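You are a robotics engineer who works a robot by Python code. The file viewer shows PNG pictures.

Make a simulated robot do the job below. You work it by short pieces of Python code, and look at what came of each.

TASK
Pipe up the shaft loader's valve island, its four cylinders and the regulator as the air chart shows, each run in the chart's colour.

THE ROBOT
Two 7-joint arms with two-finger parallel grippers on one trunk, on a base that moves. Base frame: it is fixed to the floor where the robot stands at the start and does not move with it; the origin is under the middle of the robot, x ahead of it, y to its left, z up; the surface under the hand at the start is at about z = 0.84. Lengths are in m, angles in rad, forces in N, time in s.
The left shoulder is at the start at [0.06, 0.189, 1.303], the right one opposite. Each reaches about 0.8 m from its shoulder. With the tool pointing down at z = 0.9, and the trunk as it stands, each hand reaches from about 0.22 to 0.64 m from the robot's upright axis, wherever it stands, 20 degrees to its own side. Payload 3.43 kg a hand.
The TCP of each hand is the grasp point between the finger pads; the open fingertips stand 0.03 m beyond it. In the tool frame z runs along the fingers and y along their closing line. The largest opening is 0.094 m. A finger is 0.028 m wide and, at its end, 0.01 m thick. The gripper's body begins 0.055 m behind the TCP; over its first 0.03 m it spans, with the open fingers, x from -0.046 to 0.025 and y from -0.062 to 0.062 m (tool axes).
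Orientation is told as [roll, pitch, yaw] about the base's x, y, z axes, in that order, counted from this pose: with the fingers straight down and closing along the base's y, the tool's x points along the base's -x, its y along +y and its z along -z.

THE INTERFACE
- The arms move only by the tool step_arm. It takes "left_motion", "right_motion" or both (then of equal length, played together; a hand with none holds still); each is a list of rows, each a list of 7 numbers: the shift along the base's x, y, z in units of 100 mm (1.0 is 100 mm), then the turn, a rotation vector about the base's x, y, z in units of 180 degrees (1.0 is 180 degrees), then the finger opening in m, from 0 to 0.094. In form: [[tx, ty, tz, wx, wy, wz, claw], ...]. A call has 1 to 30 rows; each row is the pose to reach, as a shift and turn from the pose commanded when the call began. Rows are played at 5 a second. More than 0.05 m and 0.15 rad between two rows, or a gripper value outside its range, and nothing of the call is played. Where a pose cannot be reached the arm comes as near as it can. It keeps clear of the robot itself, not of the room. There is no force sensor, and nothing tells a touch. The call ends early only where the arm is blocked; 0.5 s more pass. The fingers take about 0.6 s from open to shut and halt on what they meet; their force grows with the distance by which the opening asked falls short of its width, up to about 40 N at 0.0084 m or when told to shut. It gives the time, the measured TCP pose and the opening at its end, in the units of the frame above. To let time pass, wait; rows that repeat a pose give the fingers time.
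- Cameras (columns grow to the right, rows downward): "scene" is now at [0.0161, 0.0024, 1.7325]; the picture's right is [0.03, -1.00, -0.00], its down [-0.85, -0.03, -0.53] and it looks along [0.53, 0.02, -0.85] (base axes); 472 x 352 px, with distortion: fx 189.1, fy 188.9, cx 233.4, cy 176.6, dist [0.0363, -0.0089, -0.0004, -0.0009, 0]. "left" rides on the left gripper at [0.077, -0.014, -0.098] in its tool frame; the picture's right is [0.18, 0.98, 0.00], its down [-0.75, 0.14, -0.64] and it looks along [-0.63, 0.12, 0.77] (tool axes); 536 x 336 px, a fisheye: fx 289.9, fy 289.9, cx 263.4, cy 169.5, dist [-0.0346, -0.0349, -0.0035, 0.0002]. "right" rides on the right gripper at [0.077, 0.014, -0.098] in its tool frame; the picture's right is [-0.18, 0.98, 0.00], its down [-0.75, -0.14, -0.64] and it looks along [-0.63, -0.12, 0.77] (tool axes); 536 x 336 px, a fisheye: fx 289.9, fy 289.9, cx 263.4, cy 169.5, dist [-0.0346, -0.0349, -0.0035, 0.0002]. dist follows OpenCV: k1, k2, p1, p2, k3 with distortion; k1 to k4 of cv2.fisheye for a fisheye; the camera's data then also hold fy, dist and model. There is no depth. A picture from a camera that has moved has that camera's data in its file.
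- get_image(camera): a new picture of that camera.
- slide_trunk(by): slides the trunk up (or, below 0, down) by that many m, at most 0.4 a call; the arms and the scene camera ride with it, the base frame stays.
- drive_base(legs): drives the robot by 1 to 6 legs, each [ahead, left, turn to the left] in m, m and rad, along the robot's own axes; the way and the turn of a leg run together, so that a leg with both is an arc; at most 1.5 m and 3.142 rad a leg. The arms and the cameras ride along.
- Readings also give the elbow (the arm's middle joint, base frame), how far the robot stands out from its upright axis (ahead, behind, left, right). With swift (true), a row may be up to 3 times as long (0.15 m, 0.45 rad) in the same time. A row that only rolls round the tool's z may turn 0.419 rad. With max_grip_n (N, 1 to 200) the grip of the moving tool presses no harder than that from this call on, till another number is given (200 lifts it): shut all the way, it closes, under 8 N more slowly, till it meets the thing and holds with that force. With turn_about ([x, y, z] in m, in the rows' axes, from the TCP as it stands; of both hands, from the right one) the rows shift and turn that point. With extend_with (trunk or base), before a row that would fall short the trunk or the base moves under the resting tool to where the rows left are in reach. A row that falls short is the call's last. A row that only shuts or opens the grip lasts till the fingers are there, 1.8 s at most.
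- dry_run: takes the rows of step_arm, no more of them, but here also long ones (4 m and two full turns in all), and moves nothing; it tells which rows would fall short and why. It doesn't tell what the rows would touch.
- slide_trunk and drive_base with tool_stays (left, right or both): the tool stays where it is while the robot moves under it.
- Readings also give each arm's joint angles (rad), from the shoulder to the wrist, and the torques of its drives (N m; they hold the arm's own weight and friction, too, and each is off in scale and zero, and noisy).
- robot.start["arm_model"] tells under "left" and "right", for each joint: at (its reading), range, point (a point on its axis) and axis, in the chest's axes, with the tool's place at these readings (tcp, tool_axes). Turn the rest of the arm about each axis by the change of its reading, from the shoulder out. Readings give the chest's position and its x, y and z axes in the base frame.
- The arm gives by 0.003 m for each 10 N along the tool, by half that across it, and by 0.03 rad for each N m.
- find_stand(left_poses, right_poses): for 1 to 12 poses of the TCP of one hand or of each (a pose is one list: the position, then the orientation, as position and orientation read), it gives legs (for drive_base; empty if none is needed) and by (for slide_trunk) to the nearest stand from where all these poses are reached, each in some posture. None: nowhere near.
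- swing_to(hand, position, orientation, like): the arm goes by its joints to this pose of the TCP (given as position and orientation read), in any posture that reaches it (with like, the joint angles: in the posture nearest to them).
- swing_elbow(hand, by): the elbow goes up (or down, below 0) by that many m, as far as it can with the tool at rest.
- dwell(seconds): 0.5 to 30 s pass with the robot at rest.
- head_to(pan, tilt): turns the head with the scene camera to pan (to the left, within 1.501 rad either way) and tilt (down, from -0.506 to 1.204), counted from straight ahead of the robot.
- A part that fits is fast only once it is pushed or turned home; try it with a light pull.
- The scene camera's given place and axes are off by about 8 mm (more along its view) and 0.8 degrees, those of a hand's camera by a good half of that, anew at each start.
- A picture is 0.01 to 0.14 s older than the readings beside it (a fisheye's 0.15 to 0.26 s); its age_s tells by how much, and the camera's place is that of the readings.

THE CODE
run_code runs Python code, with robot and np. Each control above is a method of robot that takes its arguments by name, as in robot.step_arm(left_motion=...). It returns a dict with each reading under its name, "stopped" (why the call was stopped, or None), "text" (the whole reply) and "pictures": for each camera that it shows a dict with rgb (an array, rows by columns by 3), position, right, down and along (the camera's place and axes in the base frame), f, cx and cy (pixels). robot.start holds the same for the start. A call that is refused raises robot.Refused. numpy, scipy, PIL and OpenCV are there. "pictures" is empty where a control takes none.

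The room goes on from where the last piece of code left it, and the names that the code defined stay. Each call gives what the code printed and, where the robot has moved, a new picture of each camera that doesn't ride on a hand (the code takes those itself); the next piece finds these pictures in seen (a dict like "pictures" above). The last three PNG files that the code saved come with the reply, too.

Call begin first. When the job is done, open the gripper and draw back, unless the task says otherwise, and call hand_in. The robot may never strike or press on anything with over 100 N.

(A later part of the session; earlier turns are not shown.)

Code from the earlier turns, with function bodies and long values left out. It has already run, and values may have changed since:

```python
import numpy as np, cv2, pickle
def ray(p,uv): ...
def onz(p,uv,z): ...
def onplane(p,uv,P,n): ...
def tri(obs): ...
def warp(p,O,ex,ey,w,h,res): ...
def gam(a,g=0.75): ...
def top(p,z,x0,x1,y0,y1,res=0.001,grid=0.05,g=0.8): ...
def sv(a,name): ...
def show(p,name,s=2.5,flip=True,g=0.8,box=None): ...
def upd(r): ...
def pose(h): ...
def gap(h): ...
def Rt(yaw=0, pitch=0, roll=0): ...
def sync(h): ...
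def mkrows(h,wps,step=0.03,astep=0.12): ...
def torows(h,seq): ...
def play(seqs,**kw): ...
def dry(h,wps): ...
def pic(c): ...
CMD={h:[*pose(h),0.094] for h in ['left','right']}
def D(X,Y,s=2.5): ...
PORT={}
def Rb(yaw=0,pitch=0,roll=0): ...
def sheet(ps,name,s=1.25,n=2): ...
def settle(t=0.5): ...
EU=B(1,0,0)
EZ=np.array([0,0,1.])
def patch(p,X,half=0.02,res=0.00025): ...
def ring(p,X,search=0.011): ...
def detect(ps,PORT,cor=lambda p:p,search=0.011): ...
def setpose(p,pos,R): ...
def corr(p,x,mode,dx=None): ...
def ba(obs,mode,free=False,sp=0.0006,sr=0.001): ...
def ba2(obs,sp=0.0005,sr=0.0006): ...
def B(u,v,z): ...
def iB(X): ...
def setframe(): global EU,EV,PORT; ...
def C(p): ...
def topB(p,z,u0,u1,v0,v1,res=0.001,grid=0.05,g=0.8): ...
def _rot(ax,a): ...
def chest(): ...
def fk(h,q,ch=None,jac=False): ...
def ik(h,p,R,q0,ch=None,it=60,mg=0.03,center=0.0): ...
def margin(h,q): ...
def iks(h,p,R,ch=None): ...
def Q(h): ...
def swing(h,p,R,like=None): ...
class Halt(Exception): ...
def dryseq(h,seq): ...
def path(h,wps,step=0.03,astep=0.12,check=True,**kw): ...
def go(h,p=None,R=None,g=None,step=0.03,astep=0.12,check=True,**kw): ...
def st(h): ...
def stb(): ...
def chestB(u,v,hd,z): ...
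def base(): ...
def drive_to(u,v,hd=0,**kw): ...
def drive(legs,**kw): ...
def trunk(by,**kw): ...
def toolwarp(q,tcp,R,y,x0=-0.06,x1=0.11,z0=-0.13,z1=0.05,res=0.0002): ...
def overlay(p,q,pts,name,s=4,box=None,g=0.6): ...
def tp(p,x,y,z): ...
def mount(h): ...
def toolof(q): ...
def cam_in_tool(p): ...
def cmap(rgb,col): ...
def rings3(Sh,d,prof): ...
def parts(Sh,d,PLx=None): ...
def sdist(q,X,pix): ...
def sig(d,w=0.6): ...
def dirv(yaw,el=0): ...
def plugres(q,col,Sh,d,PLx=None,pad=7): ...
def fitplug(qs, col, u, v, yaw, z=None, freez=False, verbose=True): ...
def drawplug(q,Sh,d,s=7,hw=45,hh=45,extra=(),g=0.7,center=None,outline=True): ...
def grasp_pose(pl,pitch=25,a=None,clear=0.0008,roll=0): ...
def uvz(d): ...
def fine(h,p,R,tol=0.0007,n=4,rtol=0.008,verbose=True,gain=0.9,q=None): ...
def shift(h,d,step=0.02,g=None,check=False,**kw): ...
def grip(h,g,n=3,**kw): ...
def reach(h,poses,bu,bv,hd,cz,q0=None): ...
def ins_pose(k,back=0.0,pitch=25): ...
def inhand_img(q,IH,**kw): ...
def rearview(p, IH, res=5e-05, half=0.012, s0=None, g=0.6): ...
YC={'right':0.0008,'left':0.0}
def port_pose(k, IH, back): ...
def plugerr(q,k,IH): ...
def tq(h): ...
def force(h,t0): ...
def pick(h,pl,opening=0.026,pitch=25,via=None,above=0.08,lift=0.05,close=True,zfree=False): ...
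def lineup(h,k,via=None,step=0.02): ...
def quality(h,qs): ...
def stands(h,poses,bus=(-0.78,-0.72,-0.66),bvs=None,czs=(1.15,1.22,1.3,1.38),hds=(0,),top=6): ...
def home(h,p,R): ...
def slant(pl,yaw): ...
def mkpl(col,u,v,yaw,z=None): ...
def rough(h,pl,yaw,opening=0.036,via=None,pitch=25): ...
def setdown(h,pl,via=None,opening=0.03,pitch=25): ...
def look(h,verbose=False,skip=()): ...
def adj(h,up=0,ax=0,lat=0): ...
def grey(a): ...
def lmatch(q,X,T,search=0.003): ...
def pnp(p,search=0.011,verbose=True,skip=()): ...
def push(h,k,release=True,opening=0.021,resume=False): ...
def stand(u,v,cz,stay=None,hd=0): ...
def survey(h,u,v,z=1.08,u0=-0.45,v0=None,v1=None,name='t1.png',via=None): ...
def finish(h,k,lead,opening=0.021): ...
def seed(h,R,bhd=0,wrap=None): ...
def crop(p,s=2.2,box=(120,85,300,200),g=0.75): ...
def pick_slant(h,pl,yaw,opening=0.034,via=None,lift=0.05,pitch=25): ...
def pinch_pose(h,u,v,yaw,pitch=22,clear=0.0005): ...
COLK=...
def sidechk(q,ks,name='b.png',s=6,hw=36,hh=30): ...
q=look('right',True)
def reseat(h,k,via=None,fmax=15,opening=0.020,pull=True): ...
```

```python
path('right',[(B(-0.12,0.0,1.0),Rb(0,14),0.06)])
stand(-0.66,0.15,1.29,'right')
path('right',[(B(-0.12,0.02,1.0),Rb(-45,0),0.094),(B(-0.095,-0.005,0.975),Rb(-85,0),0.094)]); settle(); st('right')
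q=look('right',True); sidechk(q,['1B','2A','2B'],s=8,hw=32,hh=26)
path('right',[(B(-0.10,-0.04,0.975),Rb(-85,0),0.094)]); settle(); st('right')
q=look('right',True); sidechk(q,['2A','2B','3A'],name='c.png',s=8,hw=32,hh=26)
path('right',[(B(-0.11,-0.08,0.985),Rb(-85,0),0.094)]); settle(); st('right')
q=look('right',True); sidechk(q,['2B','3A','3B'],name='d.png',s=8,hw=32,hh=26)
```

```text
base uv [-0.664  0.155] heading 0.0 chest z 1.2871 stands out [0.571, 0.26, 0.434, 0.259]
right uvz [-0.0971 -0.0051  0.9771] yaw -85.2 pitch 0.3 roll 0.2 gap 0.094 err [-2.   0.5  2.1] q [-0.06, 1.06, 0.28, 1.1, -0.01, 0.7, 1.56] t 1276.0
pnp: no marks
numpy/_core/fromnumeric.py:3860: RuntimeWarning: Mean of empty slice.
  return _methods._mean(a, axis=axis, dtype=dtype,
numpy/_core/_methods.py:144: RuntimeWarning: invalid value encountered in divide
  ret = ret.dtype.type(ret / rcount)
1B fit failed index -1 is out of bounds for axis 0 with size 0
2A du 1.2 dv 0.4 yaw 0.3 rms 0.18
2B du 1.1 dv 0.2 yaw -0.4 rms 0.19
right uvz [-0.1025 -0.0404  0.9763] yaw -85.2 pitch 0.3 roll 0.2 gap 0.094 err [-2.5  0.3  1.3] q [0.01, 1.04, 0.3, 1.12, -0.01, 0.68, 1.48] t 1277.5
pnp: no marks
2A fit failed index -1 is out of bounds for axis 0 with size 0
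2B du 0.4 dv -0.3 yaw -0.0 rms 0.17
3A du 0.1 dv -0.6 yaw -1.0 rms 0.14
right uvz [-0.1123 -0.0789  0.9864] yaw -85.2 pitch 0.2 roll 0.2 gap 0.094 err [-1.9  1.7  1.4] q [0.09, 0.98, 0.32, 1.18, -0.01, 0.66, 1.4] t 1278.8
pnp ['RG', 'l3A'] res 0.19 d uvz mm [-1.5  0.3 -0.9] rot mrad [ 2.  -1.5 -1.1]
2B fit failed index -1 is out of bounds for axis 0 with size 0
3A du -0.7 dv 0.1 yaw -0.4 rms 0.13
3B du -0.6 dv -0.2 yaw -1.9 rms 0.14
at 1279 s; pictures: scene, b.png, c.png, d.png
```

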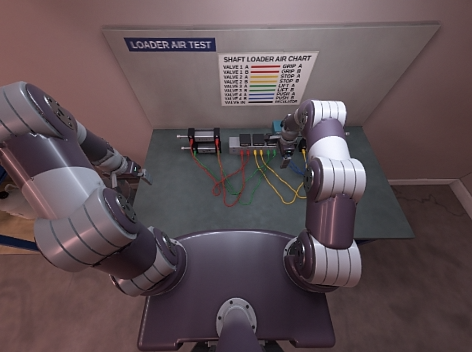

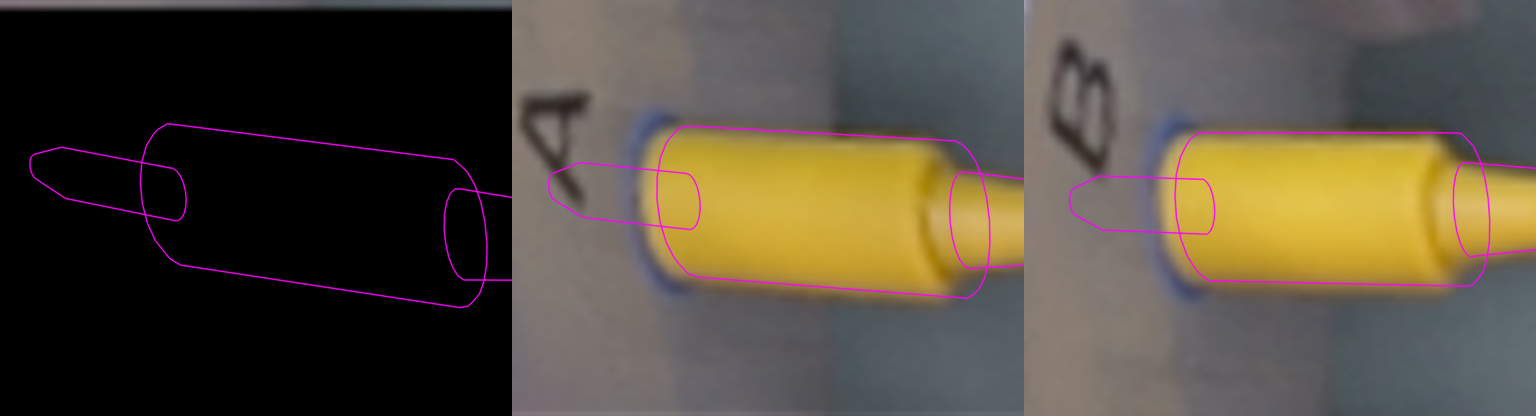

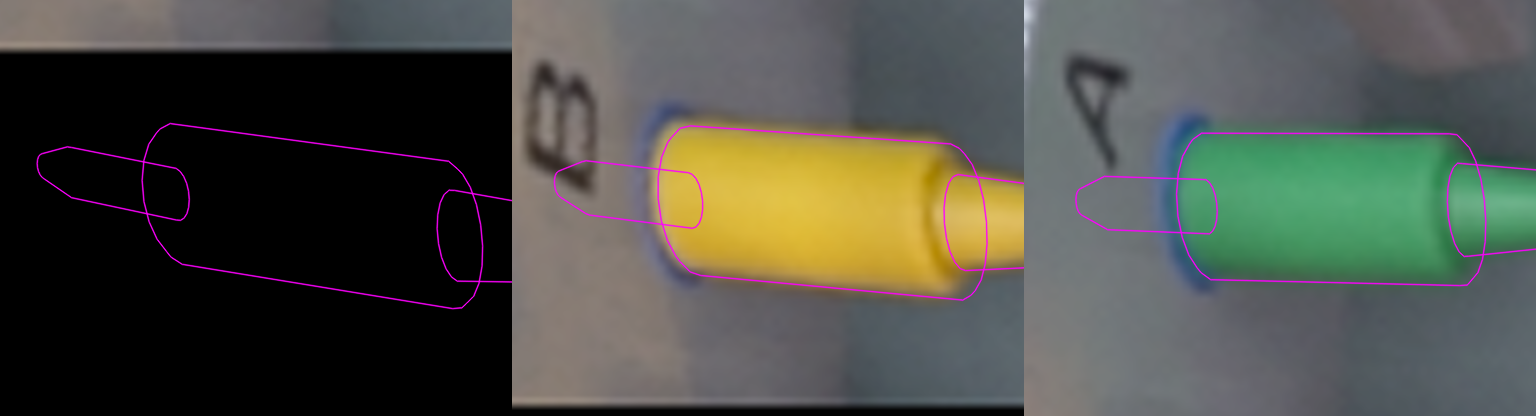

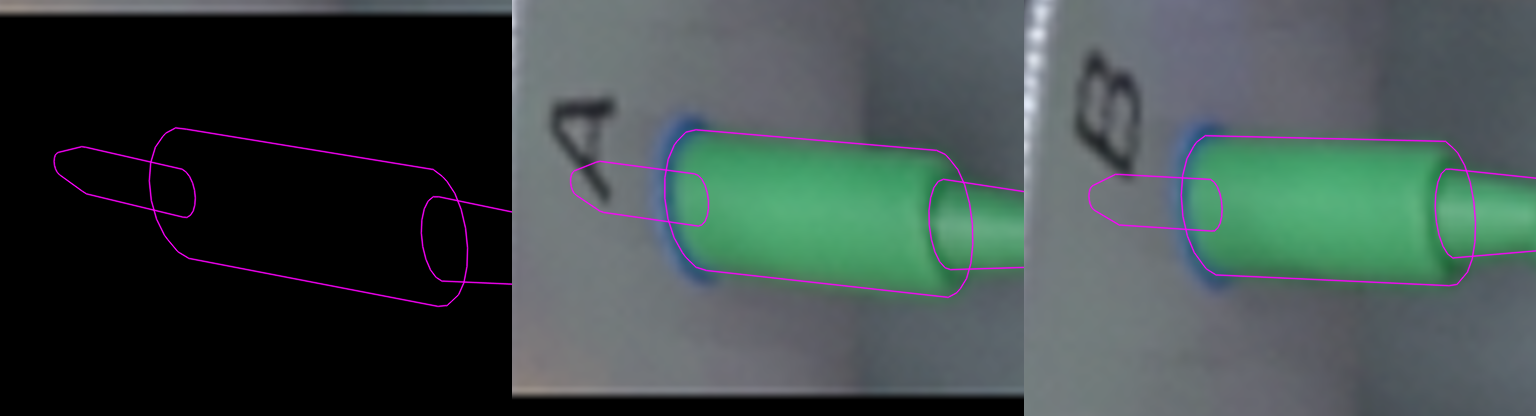

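```python
path('right',[(B(-0.16,-0.07,1.06),Rb(-50,0),0.05),(B(-0.33,-0.02,1.12),Rb(0,0),0.05)])
path('left',[(B(-0.33,0.37,1.12),Rb(0,0),0.05)])
st('right'); st('left'); stb()
drive_to(-0.88,0.1,0); drive_to(-0.88,-0.6,0); stb()
r=robot.head_to(pan=-0.35,tilt=0.85); upd(r) if False else None
p=pic('scene'); show(p,'a.png')
sv(topB(p,0.0,-1.2,0.5,-2.0,-0.2,0.002,0.2),'t1.png')
```

```text
right uvz [-0.3329 -0.0206  1.1201] yaw -0.0 pitch 0.2 roll 0.2 gap 0.0503 err [-3.   0.3  0.1] q [-0.05, 0.05, 0.54, 2.13, 0.0, 0.42, 0.05] t 1283.9
left uvz [-0.3326  0.3693  1.1195] yaw 0.1 pitch -0.2 roll 0.2 gap 0.0502 err [-2.7  0.1 -0.5] q [0.1, 0.02, 0.6, 2.08, -0.0, 0.44, -0.09] t 1283.9
base uv [-0.664  0.155] heading 0.0 chest z 1.2872 stands out [0.376, 0.26, 0.264, 0.257]
base uv [-0.874  0.098] heading 0.1 chest z 1.2859 stands out [0.376, 0.249, 0.264, 0.259]
base uv [-0.877 -0.597] heading 0.8 chest z 1.2868 stands out [0.376, 0.251, 0.265, 0.256]
base uv [-0.877 -0.597] heading 0.8 chest z 1.2868 stands out [0.376, 0.251, 0.265, 0.256]
at 1291 s; pictures: scene, a.png, t1.png
```

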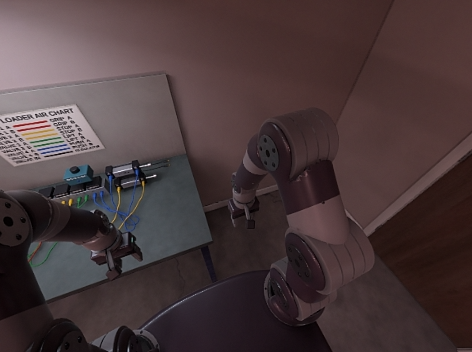

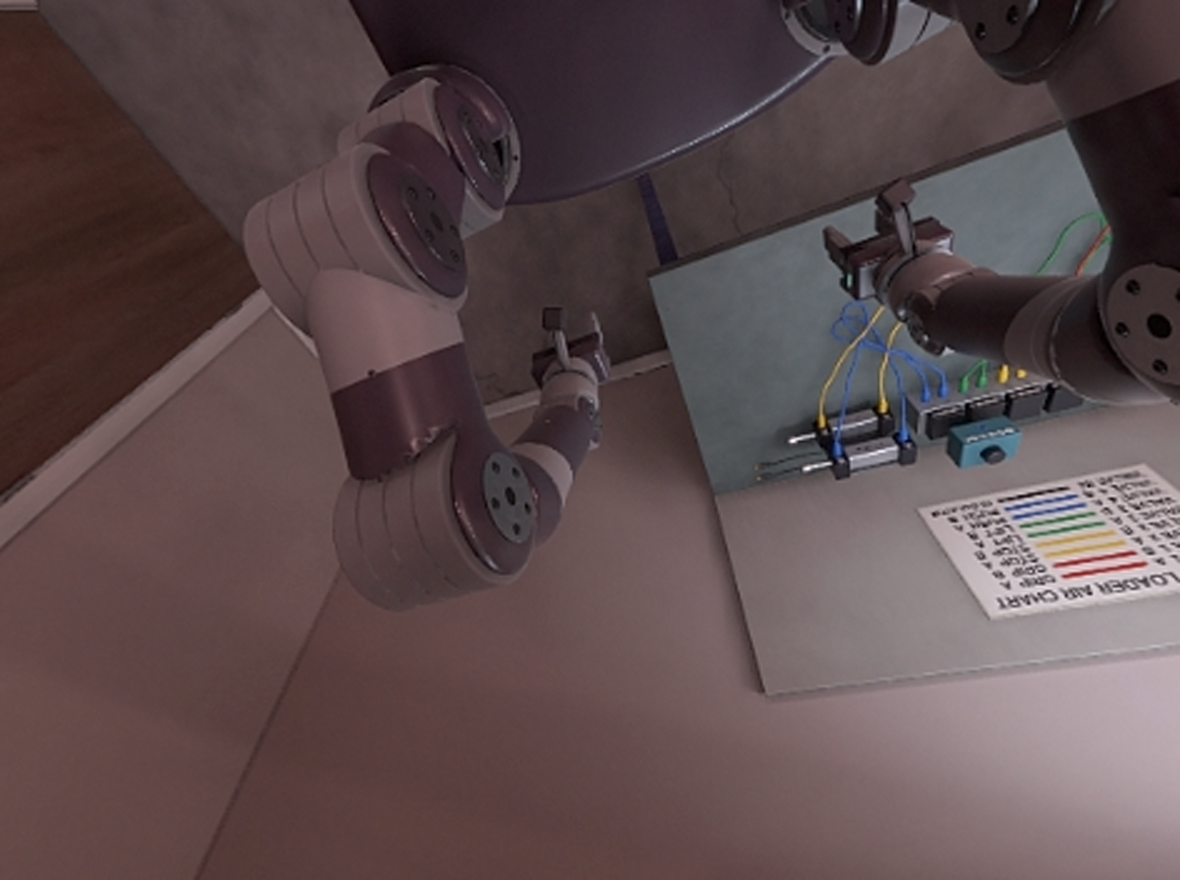

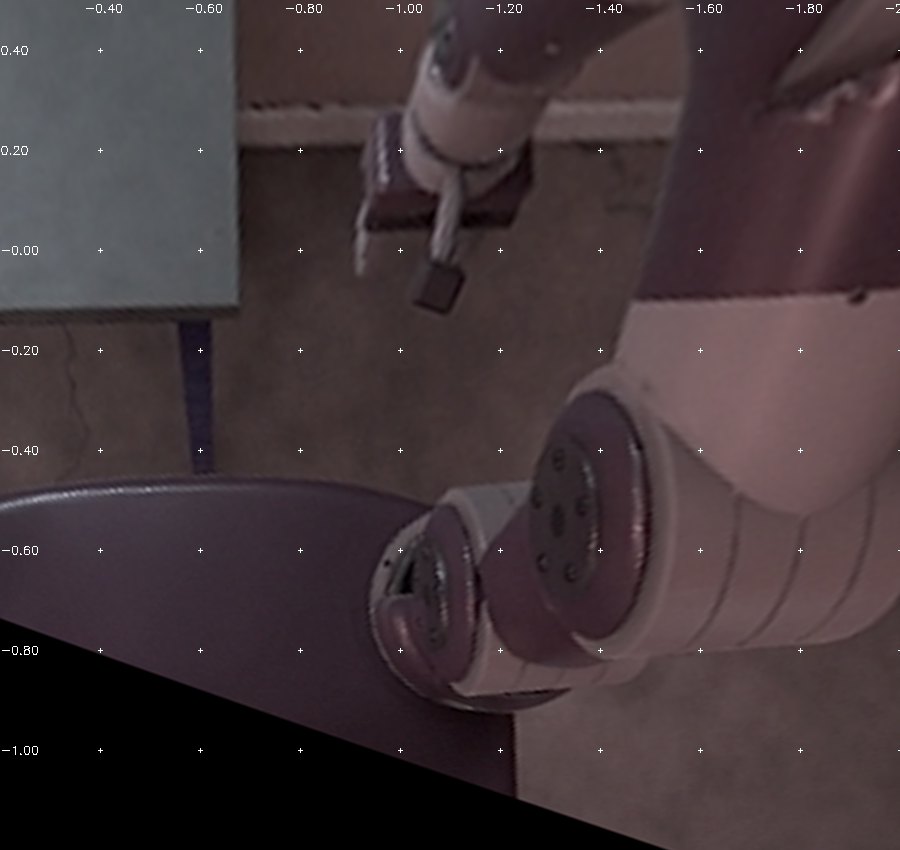

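```python
print(Rb(90,0,8)[:,2]@EU, Rb(90,0,8)[:,1]@EU)
P1=(B(0.128,-0.50,0.873),Rb(90,0)); P2=(B(0.10,-0.52,1.0),Rb(90,0))
o=stands('left',[P1,P2],bus=(-0.40,-0.33,-0.26),bvs=(-0.96,-1.02),czs=(1.25,1.32),hds=(0,15,30),top=10)
print(robot.start['text'][:1500])
```

```text
-0.13917310096006544 -0.9902680687415703
m 0.42 u -0.26 v -0.96 hd 15 cz 1.25 [[0.34, 1.13, 0.32, 1.2, -0.0, 0.48, 0.97], [0.34, 0.7, 0.36, 1.54, -0.0, 0.54, 0.97]]
m 0.41 u -0.26 v -1.02 hd 0 cz 1.25 [[0.79, 1.18, 0.24, 1.23, -0.0, 0.49, 0.78], [0.8, 0.74, 0.3, 1.54, -0.0, 0.55, 0.77]]
m 0.36 u -0.33 v -0.96 hd 0 cz 1.25 [[0.6, 1.21, 0.25, 1.12, -0.0, 0.56, 0.98], [0.59, 0.78, 0.3, 1.47, -0.0, 0.6, 0.98]]
m 0.36 u -0.26 v -1.02 hd 0 cz 1.32 [[0.79, 1.42, 0.2, 1.06, -0.0, 0.47, 0.78], [0.8, 0.93, 0.31, 1.48, -0.0, 0.43, 0.77]]
m 0.34 u -0.26 v -0.96 hd 15 cz 1.32 [[0.34, 1.37, 0.28, 1.03, -0.0, 0.46, 0.97], [0.34, 0.87, 0.4, 1.44, -0.0, 0.43, 0.97]]
m 0.32 u -0.26 v -0.96 hd 0 cz 1.25 [[0.69, 1.08, 0.3, 1.42, -0.0, 0.34, 0.88], [0.69, 0.63, 0.37, 1.7, -0.0, 0.44, 0.88]]
m 0.31 u -0.26 v -1.02 hd 15 cz 1.25 [[0.44, 1.27, 0.22, 1.04, -0.0, 0.62, 0.87], [0.45, 0.83, 0.27, 1.4, -0.0, 0.65, 0.86]]
m 0.30 u -0.33 v -0.96 hd 0 cz 1.32 [[0.6, 1.46, 0.19, 0.95, -0.0, 0.54, 0.98], [0.59, 0.94, 0.33, 1.38, -0.0, 0.49, 0.98]]
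m 0.29 u -0.26 v -0.96 hd 30 cz 1.25 [[0.03, 1.3, 0.19, 0.98, -0.0, 0.66, 1.02], [0.03, 0.86, 0.25, 1.36, -0.0, 0.67, 1.02]]
m 0.28 u -0.26 v -0.96 hd 0 cz 1.32 [[0.69, 1.33, 0.22, 1.29, -0.0, 0.3, 0.88], [0.69, 0.83, 0.37, 1.64, -0.0, 0.31, 0.88]]
time: 0.0
left_position: [0.3865, 0.1463, 1.196]
left_orientation: [-0.001, 0.001, 0.001]
left_finger_gap: 0.0939
left_joint angles: [-0.127, 0.244, 0.154, 2.066, 0.0, 0.679, 0.127]
left_joint torques: [0.27, -9.29, -7.29, -3.88, 0.13, 0.02, 0.02]
left_elbow: [0.1916, 0.1753, 1.59]
right_position: [0.3114, -0.1624, 1.1919]
right_orientation: [0.0, 0.003, -0.001]
right_finger_gap: 0.0939
right_joint angles: [-0.106, -0.003, 0.271, 2.302, 0.0, 0.572, 0.106]
right_joint torques: [0.04, -5.2, -6.04, -2.51, -0.04, -0.12, 0.01]
right_elbow: [0.1368, -0.1804, 1.606]
trunk travel left (down, up): [-0.875, 0.115]
robot x, y, heading: [0.0023, -0.003, -0.005]
stands out: [0.434, 0.23, 0.262, 0.261]
chest position: [0.0007, -0.0005, 1.3022]
chest axes: [[1.0, 0.0, -0.001], [0.0, 1.0, 0.0], [0.001, 0.0, 1.0]]
head pan, tilt: [0.033, 1.012]
at 1291 s; pictures: none, as the robot has not moved
```

```python
robot.head_to(pan=0.5,tilt=0.95)
drive_to(-0.88,-0.99,0); stb(); drive_to(-0.55,-0.99,0); stb()
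p=pic('scene'); sv(cv2.resize(p['rgb'],None,fx=2.5,fy=2.5),'a.png')
```

```text
base uv [-0.883 -0.991] heading -0.1 chest z 1.2873 stands out [0.376, 0.25, 0.266, 0.255]
base uv [-0.883 -0.991] heading -0.1 chest z 1.2873 stands out [0.376, 0.25, 0.266, 0.255]
base uv [-0.555 -0.992] heading -0.3 chest z 1.2861 stands out [0.377, 0.263, 0.264, 0.258]
base uv [-0.555 -0.992] heading -0.3 chest z 1.2861 stands out [0.377, 0.263, 0.264, 0.258]
at 1298 s; pictures: scene, a.png
```

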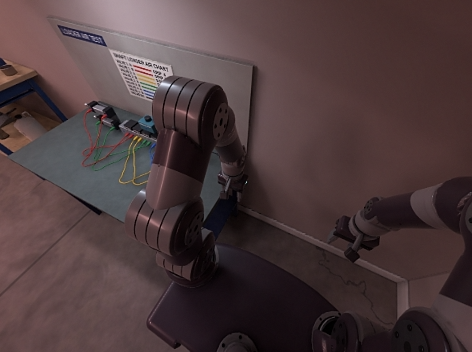

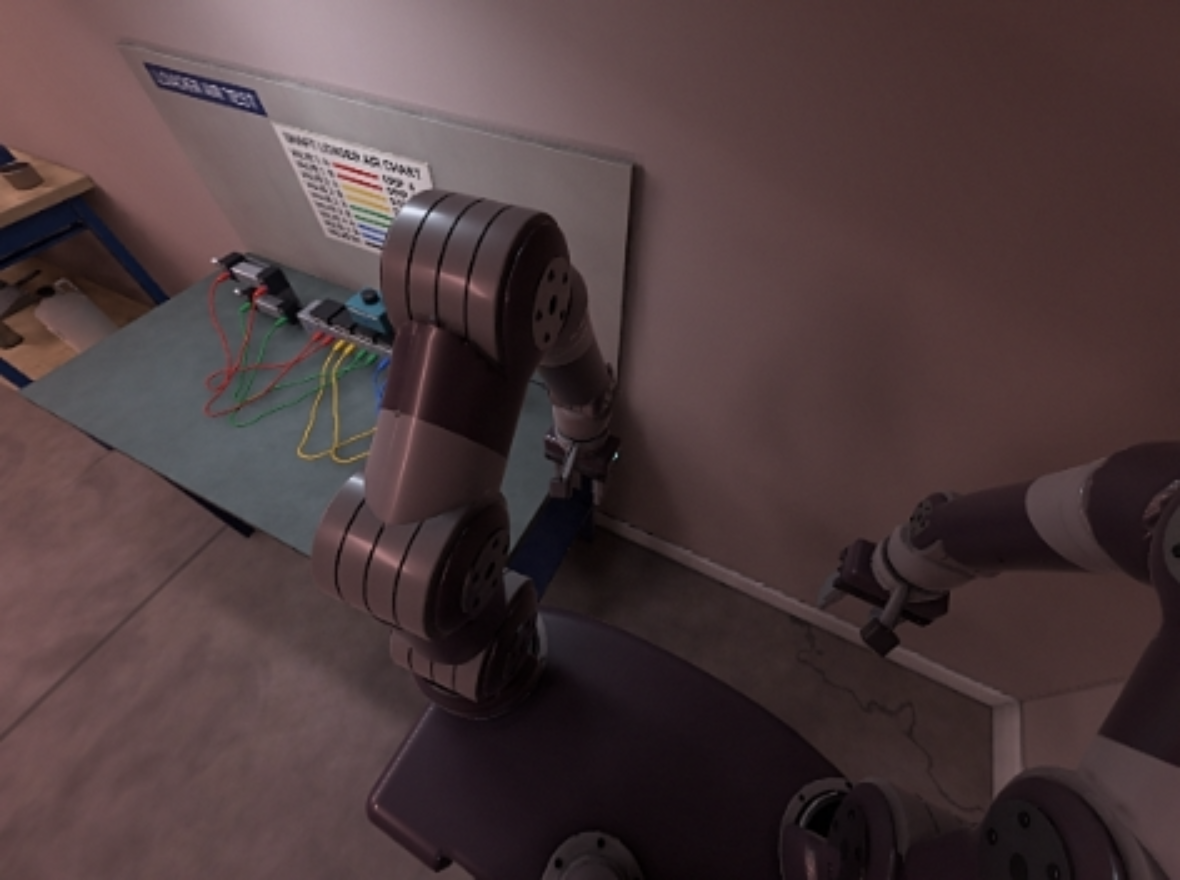

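```python
c=iB(CMD['right'][0]); path('right',[(B(c[0]-0.05,c[1]+0.03,1.14),Rb(0,0),0.05)])
c=iB(CMD['left'][0]); path('left',[(B(c[0]-0.03,c[1]+0.03,1.12),Rb(20,0),0.094)])
drive_to(-0.29,-0.98,0); stb(); st('left'); st('right')
path('left',[(B(0.04,-0.62,1.08),Rb(70,0),0.094),(B(0.07,-0.54,1.03),Rb(90,0),0.094)]); settle(); st('left')
q=look('left',True); show(q,'a.png')
sv(topB(q,0.847,-0.05,0.26,-0.62,-0.2,0.0004),'t1.png')
```

```text
base uv [-0.295 -0.98 ] heading -0.7 chest z 1.2871 stands out [0.349, 0.255, 0.308, 0.266]
base uv [-0.295 -0.98 ] heading -0.7 chest z 1.2871 stands out [0.349, 0.255, 0.308, 0.266]
left uvz [ 0.0051 -0.7398  1.1192] yaw 20.0 pitch -0.1 roll 0.1 gap 0.094 err [0. 0. 0.] q [0.23, -0.05, 0.62, 2.17, -0.0, 0.4, 0.14] t 1303.0
right uvz [-0.0191 -1.1301  1.1404] yaw 0.1 pitch 0.1 roll -0.1 gap 0.0503 err [0. 0. 0.] q [-0.2, -0.12, 0.53, 2.3, -0.0, 0.43, 0.18] t 1303.0
left uvz [ 0.0679 -0.5402  1.0305] yaw 90.2 pitch -0.1 roll 0.1 gap 0.094 err [-2.   0.4  0.5] q [0.71, 0.55, 0.56, 1.57, 0.0, 0.46, 0.88] t 1306.5
pnp: no marks
at 1307 s; pictures: scene, a.png, t1.png
```

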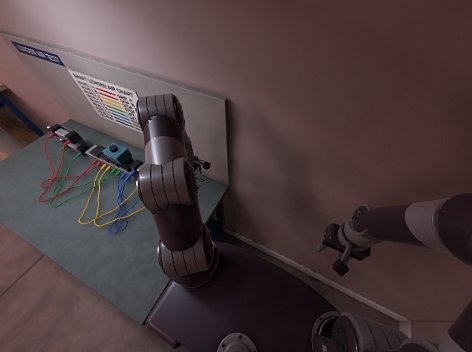

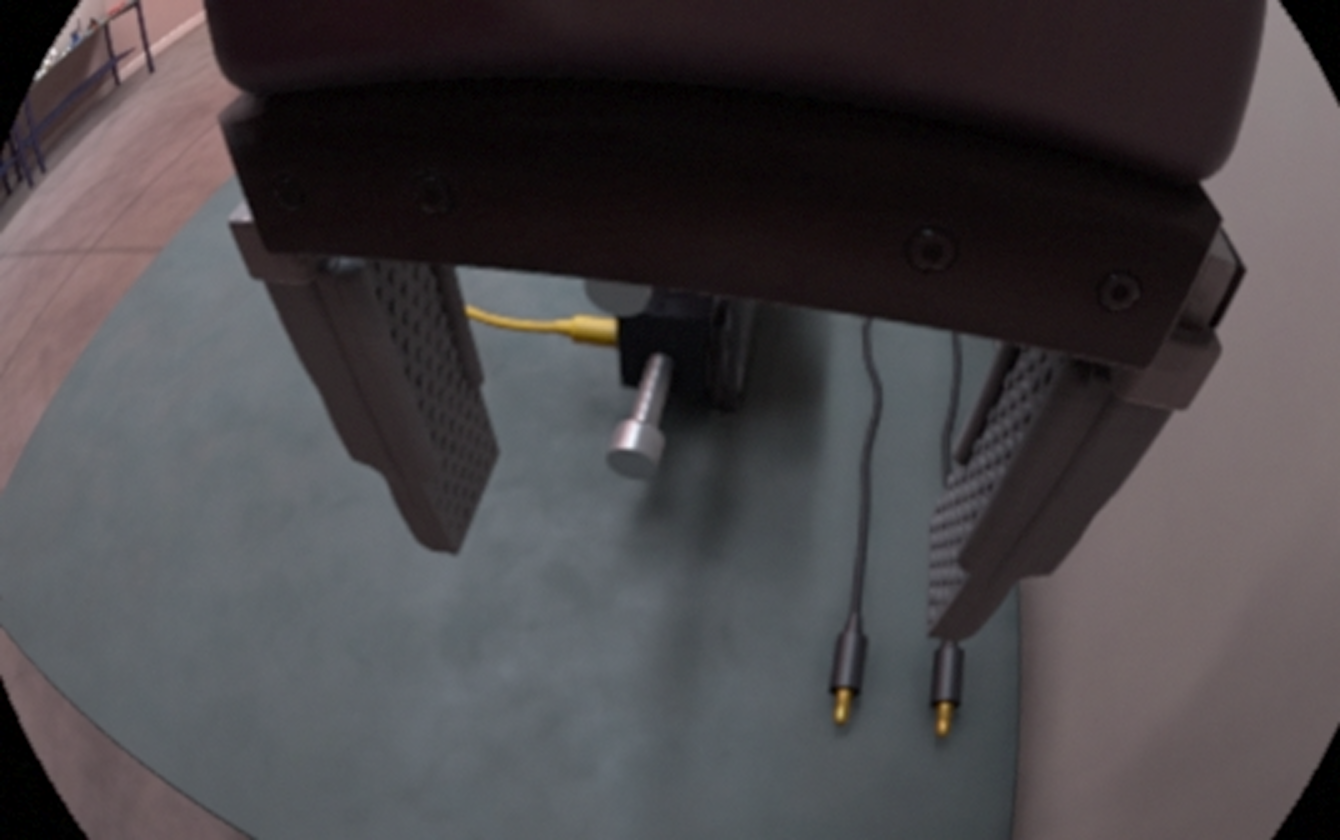

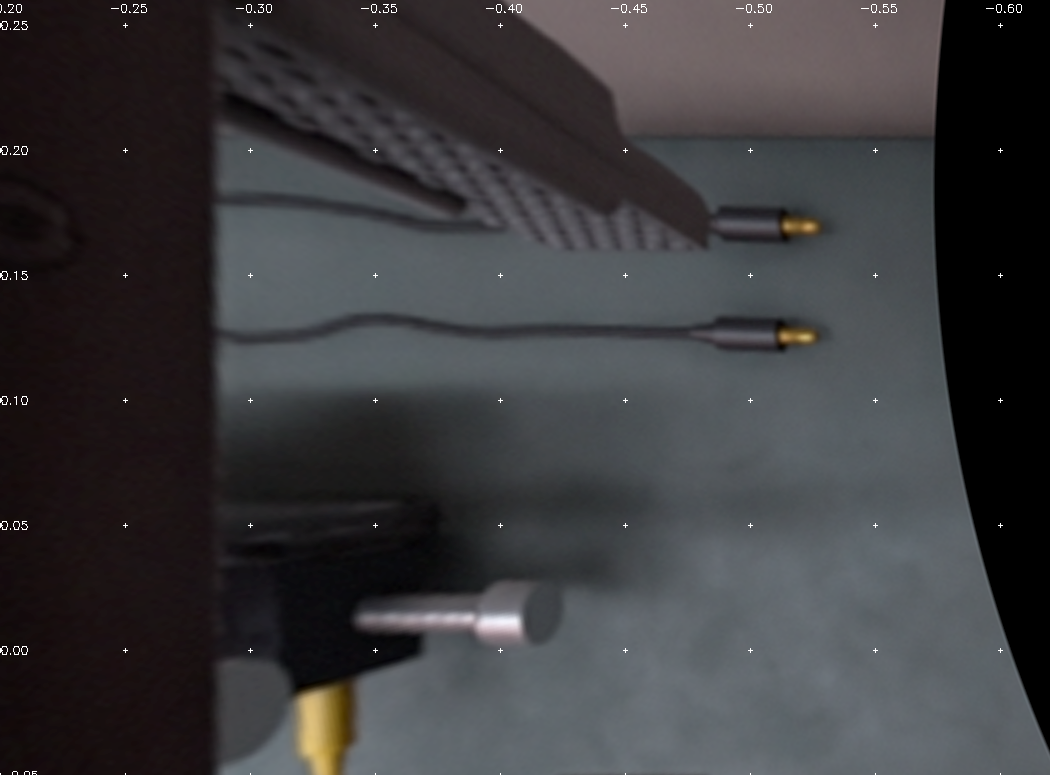

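```python
R=Rb(90,0,-3)
def tipat(u,v,z,R,h='left'): return B(u,v,z)-R@np.array([0,YC[h],0.030])
path('left',[(tipat(0.10,-0.505,0.95,R),R,0.028),(tipat(0.1265,-0.499,0.875,R),R,0.028)],step=0.015); settle(); st('left')
q=look('left'); show(q,'a.png')
sv(topB(q,0.847,0.07,0.23,-0.56,-0.40,0.0002),'t1.png')
try:
    K1=fitplug(q,'black',0.1265,-0.512,-90); sv(drawplug(q,K1['Sh'],K1['d'],s=5,hw=50,hh=60),'b.png')
except Exception as e: print(e)
```

```text
left uvz [ 0.1264 -0.4971  0.9056] yaw 90.2 pitch -0.0 roll -3.0 gap 0.0279 err [0.6 1.8 0.6] q [0.71, 1.07, 0.47, 1.12, 0.07, 0.44, 0.81] t 1309.7
black plug u 0.1268 v -0.5155 yaw -92.7 z 0.8470 el 0.0 rms 0.394
at 1310 s; pictures: scene, a.png, t1.png, b.png
```

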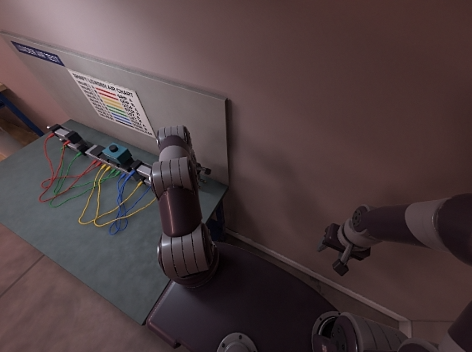

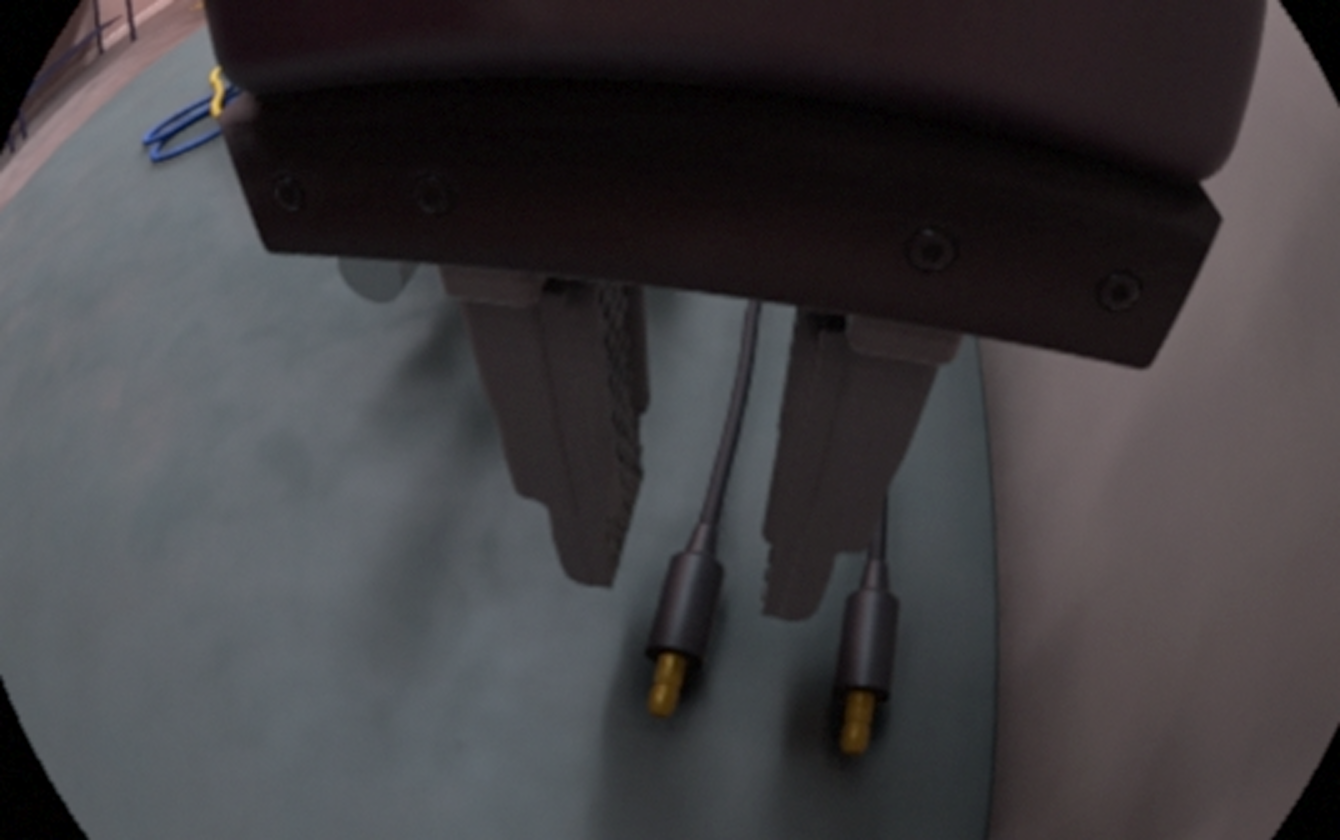

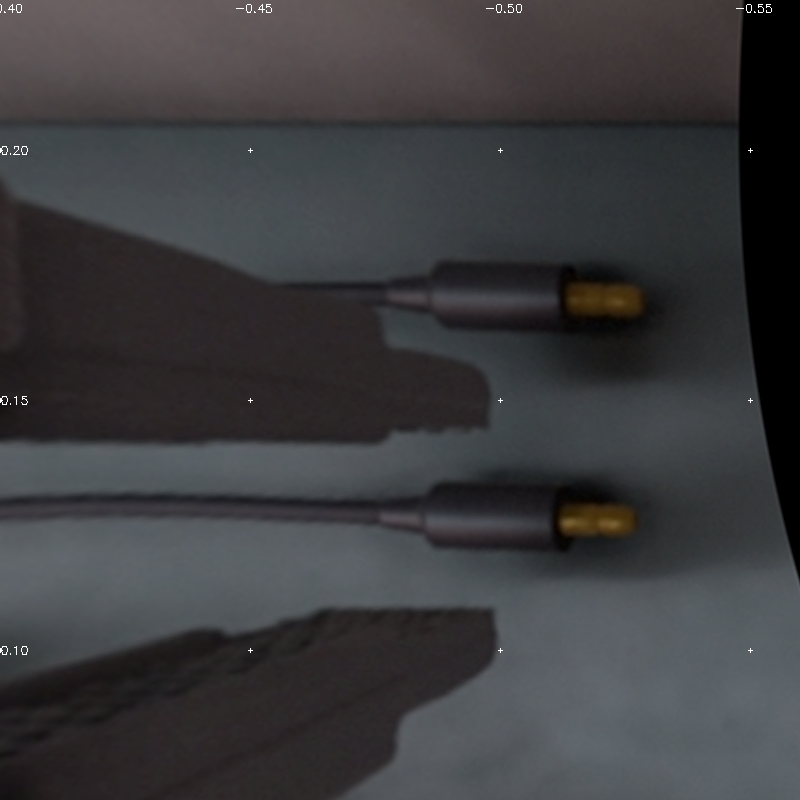

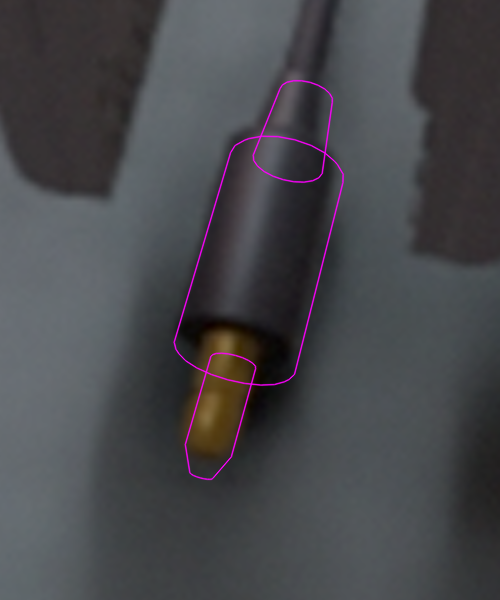

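```python
go('left',tipat(0.1265,-0.500,0.8425,R),R,step=0.01); settle(); st('left')
print('gap',grip('left',0.0,4)); settle()
path('left',[(tipat(0.12,-0.505,0.90,R),R),(tipat(0.095,-0.53,1.0,R),Rb(90,0))],step=0.015); settle(); st('left')
q=look('left'); show(q,'a.png')
print(robot.start['arm_model']['left'] if False else [j['range'] for j in robot.start['arm_model']['left']['joints']] if 'joints' in robot.start['arm_model']['left'] else robot.start['arm_model']['left'].keys())
```

```text
left uvz [ 0.1269 -0.499   0.8714] yaw 90.2 pitch -0.0 roll -3.0 gap 0.0279 err [ 0.8  0.8 -1.1] q [0.71, 1.17, 0.46, 1.05, 0.08, 0.42, 0.81] t 1311.4
gap 0.0124
left uvz [ 0.0948 -0.5284  1.0296] yaw 90.2 pitch -0.0 roll 0.1 gap 0.0124 err [ 0.4  1.5 -0.4] q [0.69, 0.63, 0.51, 1.46, -0.0, 0.54, 0.9] t 1316.4
dict_keys(['at', 'range', 'point', 'axis', 'slides', 'tcp', 'tool_axes'])
at 1316 s; pictures: scene, a.png
```

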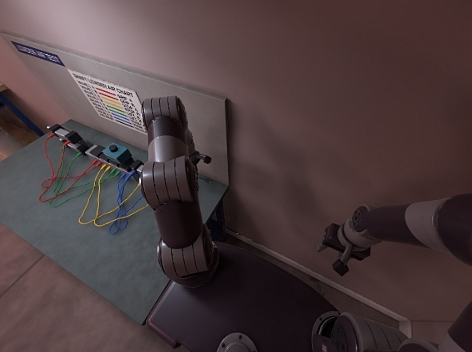

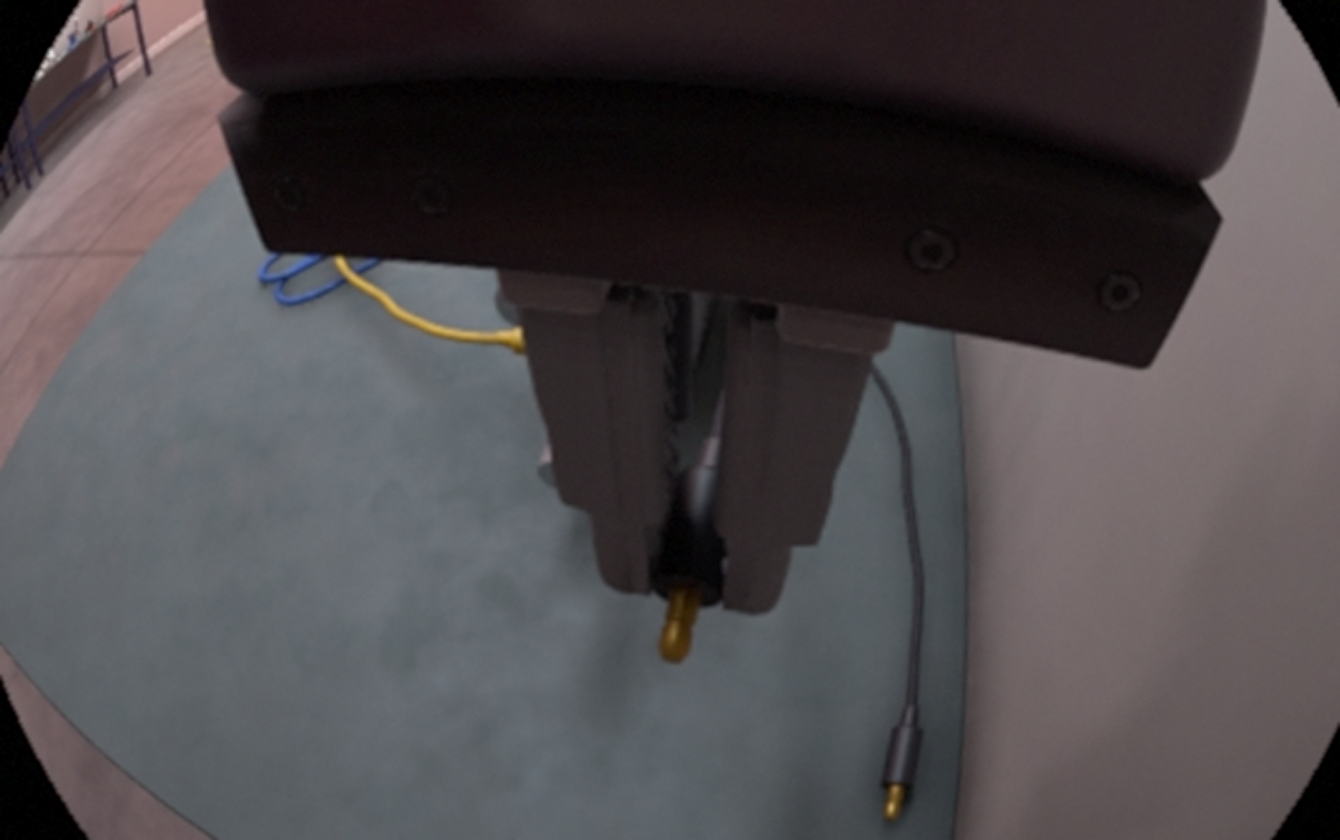

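```python
print(robot.start['arm_model']['left']['range'])
trunk(0.11); st('left')
path('left',[(B(0.07,-0.55,1.22),Rb(70,10)),(B(0.05,-0.56,1.33),Rb(55,20))],step=0.015); settle(); st('left')
path('right',[(B(-0.01,-1.06,1.2),Rb(40,15),0.094),(B(0.0,-0.98,1.15),Rb(80,35),0.094)]); settle(); st('right')
q=look('right'); show(q,'a.png')
ql=look('left'); show(ql,'b.png')
```

```text
[[-2.25147, 2.25147], [-0.31416, 2.70526], [-0.45379, 1.65806], [0.03491, 2.56563], [-2.86234, 2.86234], [-2.00713, 0.95993], [-3.00197, 3.00197]]
left uvz [ 0.0954 -0.5292  1.138 ] yaw 90.2 pitch -0.0 roll 0.1 gap 0.0124 err [0. 0. 0.] q [0.69, 0.63, 0.51, 1.46, -0.0, 0.54, 0.9] t 1318.3
left uvz [ 0.0502 -0.5606  1.3315] yaw 54.8 pitch 19.9 roll 0.2 gap 0.0124 err [ 0.  -0.7  1.5] q [0.63, -0.07, 0.46, 1.95, -0.25, 0.48, 0.54] t 1322.9
right uvz [ 3.0000e-04 -9.8050e-01  1.1532e+00] yaw 80.0 pitch 34.7 roll 0.1 gap 0.0939 err [ 0.1 -0.6  3.2] q [-0.33, -0.14, 1.32, 1.74, 1.74, 0.54, -2.75] t 1326.6
at 1327 s; pictures: scene, a.png, b.png
```

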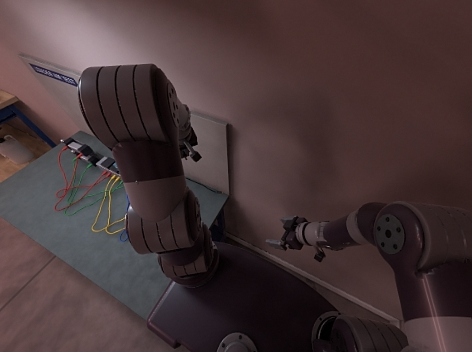

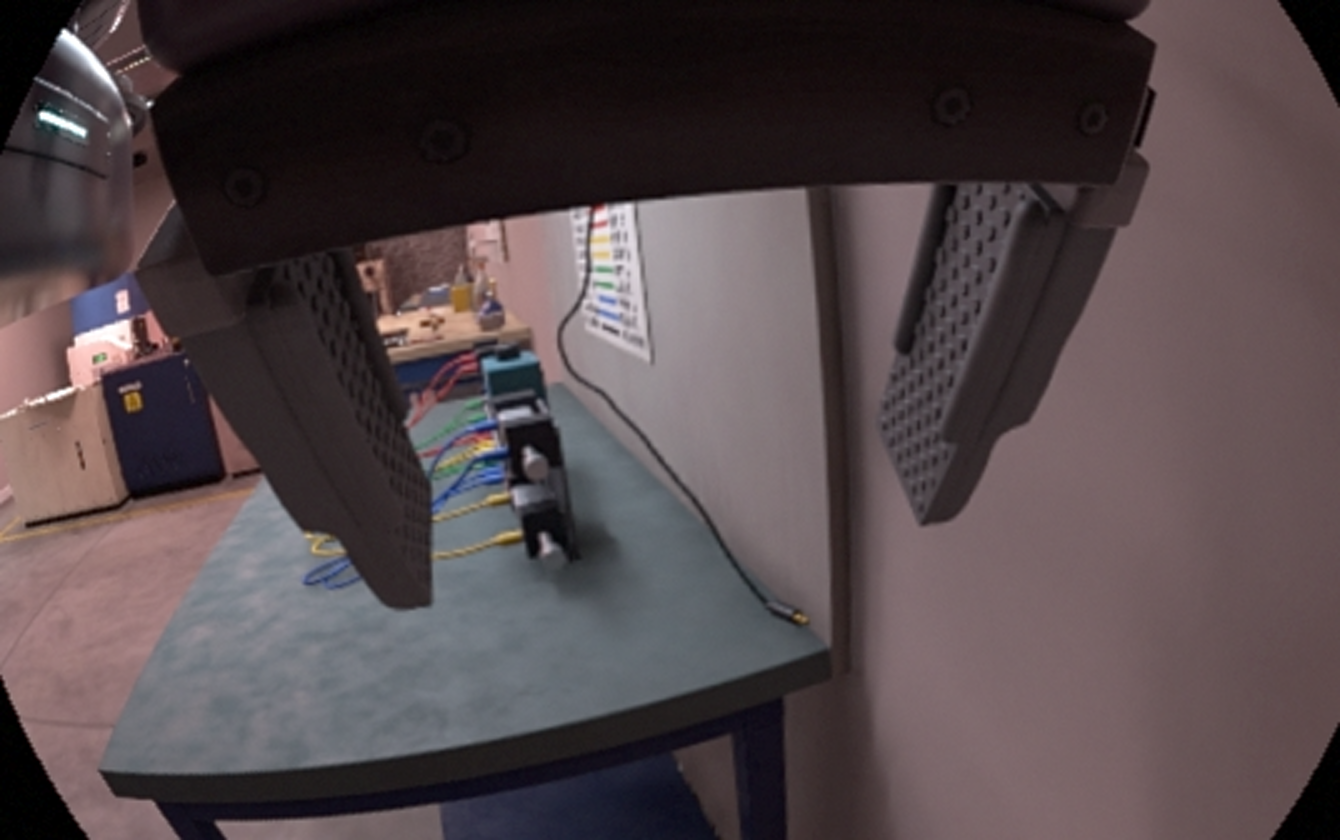

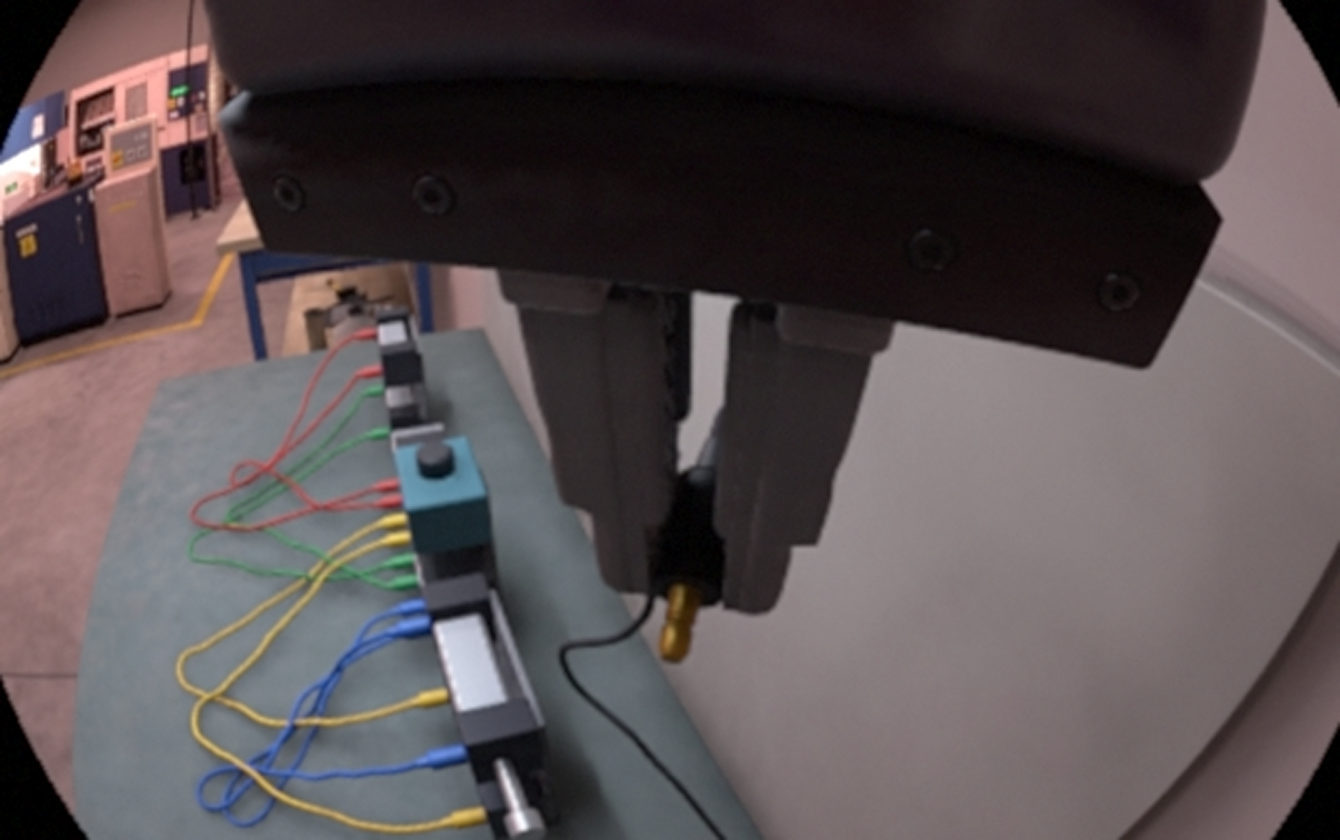

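```python
path('left',[(B(0.04,-0.55,1.44),Rb(45,33)),(B(0.03,-0.55,1.55),Rb(42,46))],step=0.015); settle(); st('left')
robot.dwell(seconds=1.0)
q=look('right'); show(q,'a.png')
```

```text
left uvz [ 0.0288 -0.5511  1.5525] yaw 41.7 pitch 46.0 roll -0.1 gap 0.0124 err [-1.5 -0.7  2.5] q [0.76, -0.33, 0.04, 2.03, 0.03, 0.6, -0.04] t 1331.0
at 1333 s; pictures: scene, a.png
```

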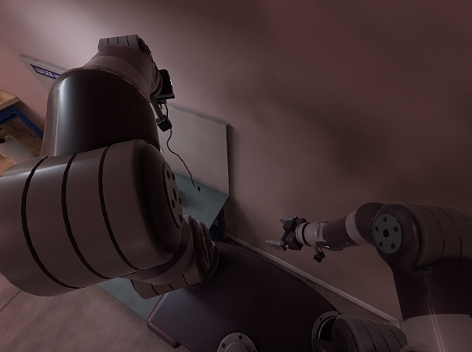

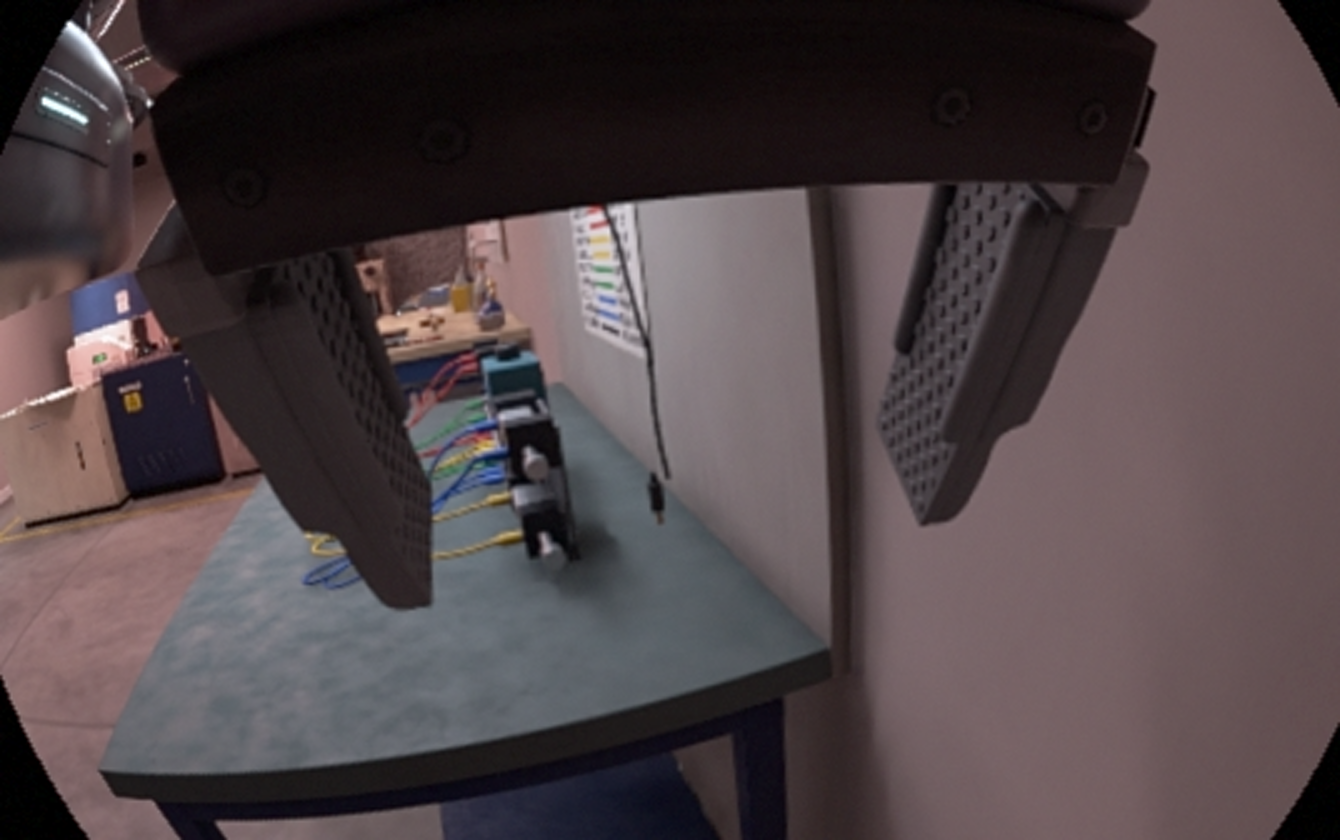

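```python
robot.dwell(seconds=4.0)
q=look('right'); a=cv2.resize(q['rgb'][90:240,200:330],None,fx=5,fy=5,interpolation=cv2.INTER_CUBIC)
drive_to(-0.55,-0.99,0); robot.dwell(seconds=4.0); st('left')
q=look('right'); show(q,'a.png'); sv(a,'b.png')
```

```text
base uv [-0.555 -0.99 ] heading 0.1 chest z 1.3931 stands out [0.359, 0.265, 0.467, 0.272]
left uvz [-0.232  -0.5581  1.5527] yaw 42.5 pitch 46.1 roll -0.2 gap 0.0124 err [0. 0. 0.] q [0.77, -0.33, 0.04, 2.03, 0.03, 0.6, -0.04] t 1343.9
at 1349 s; pictures: scene, a.png, b.png
```

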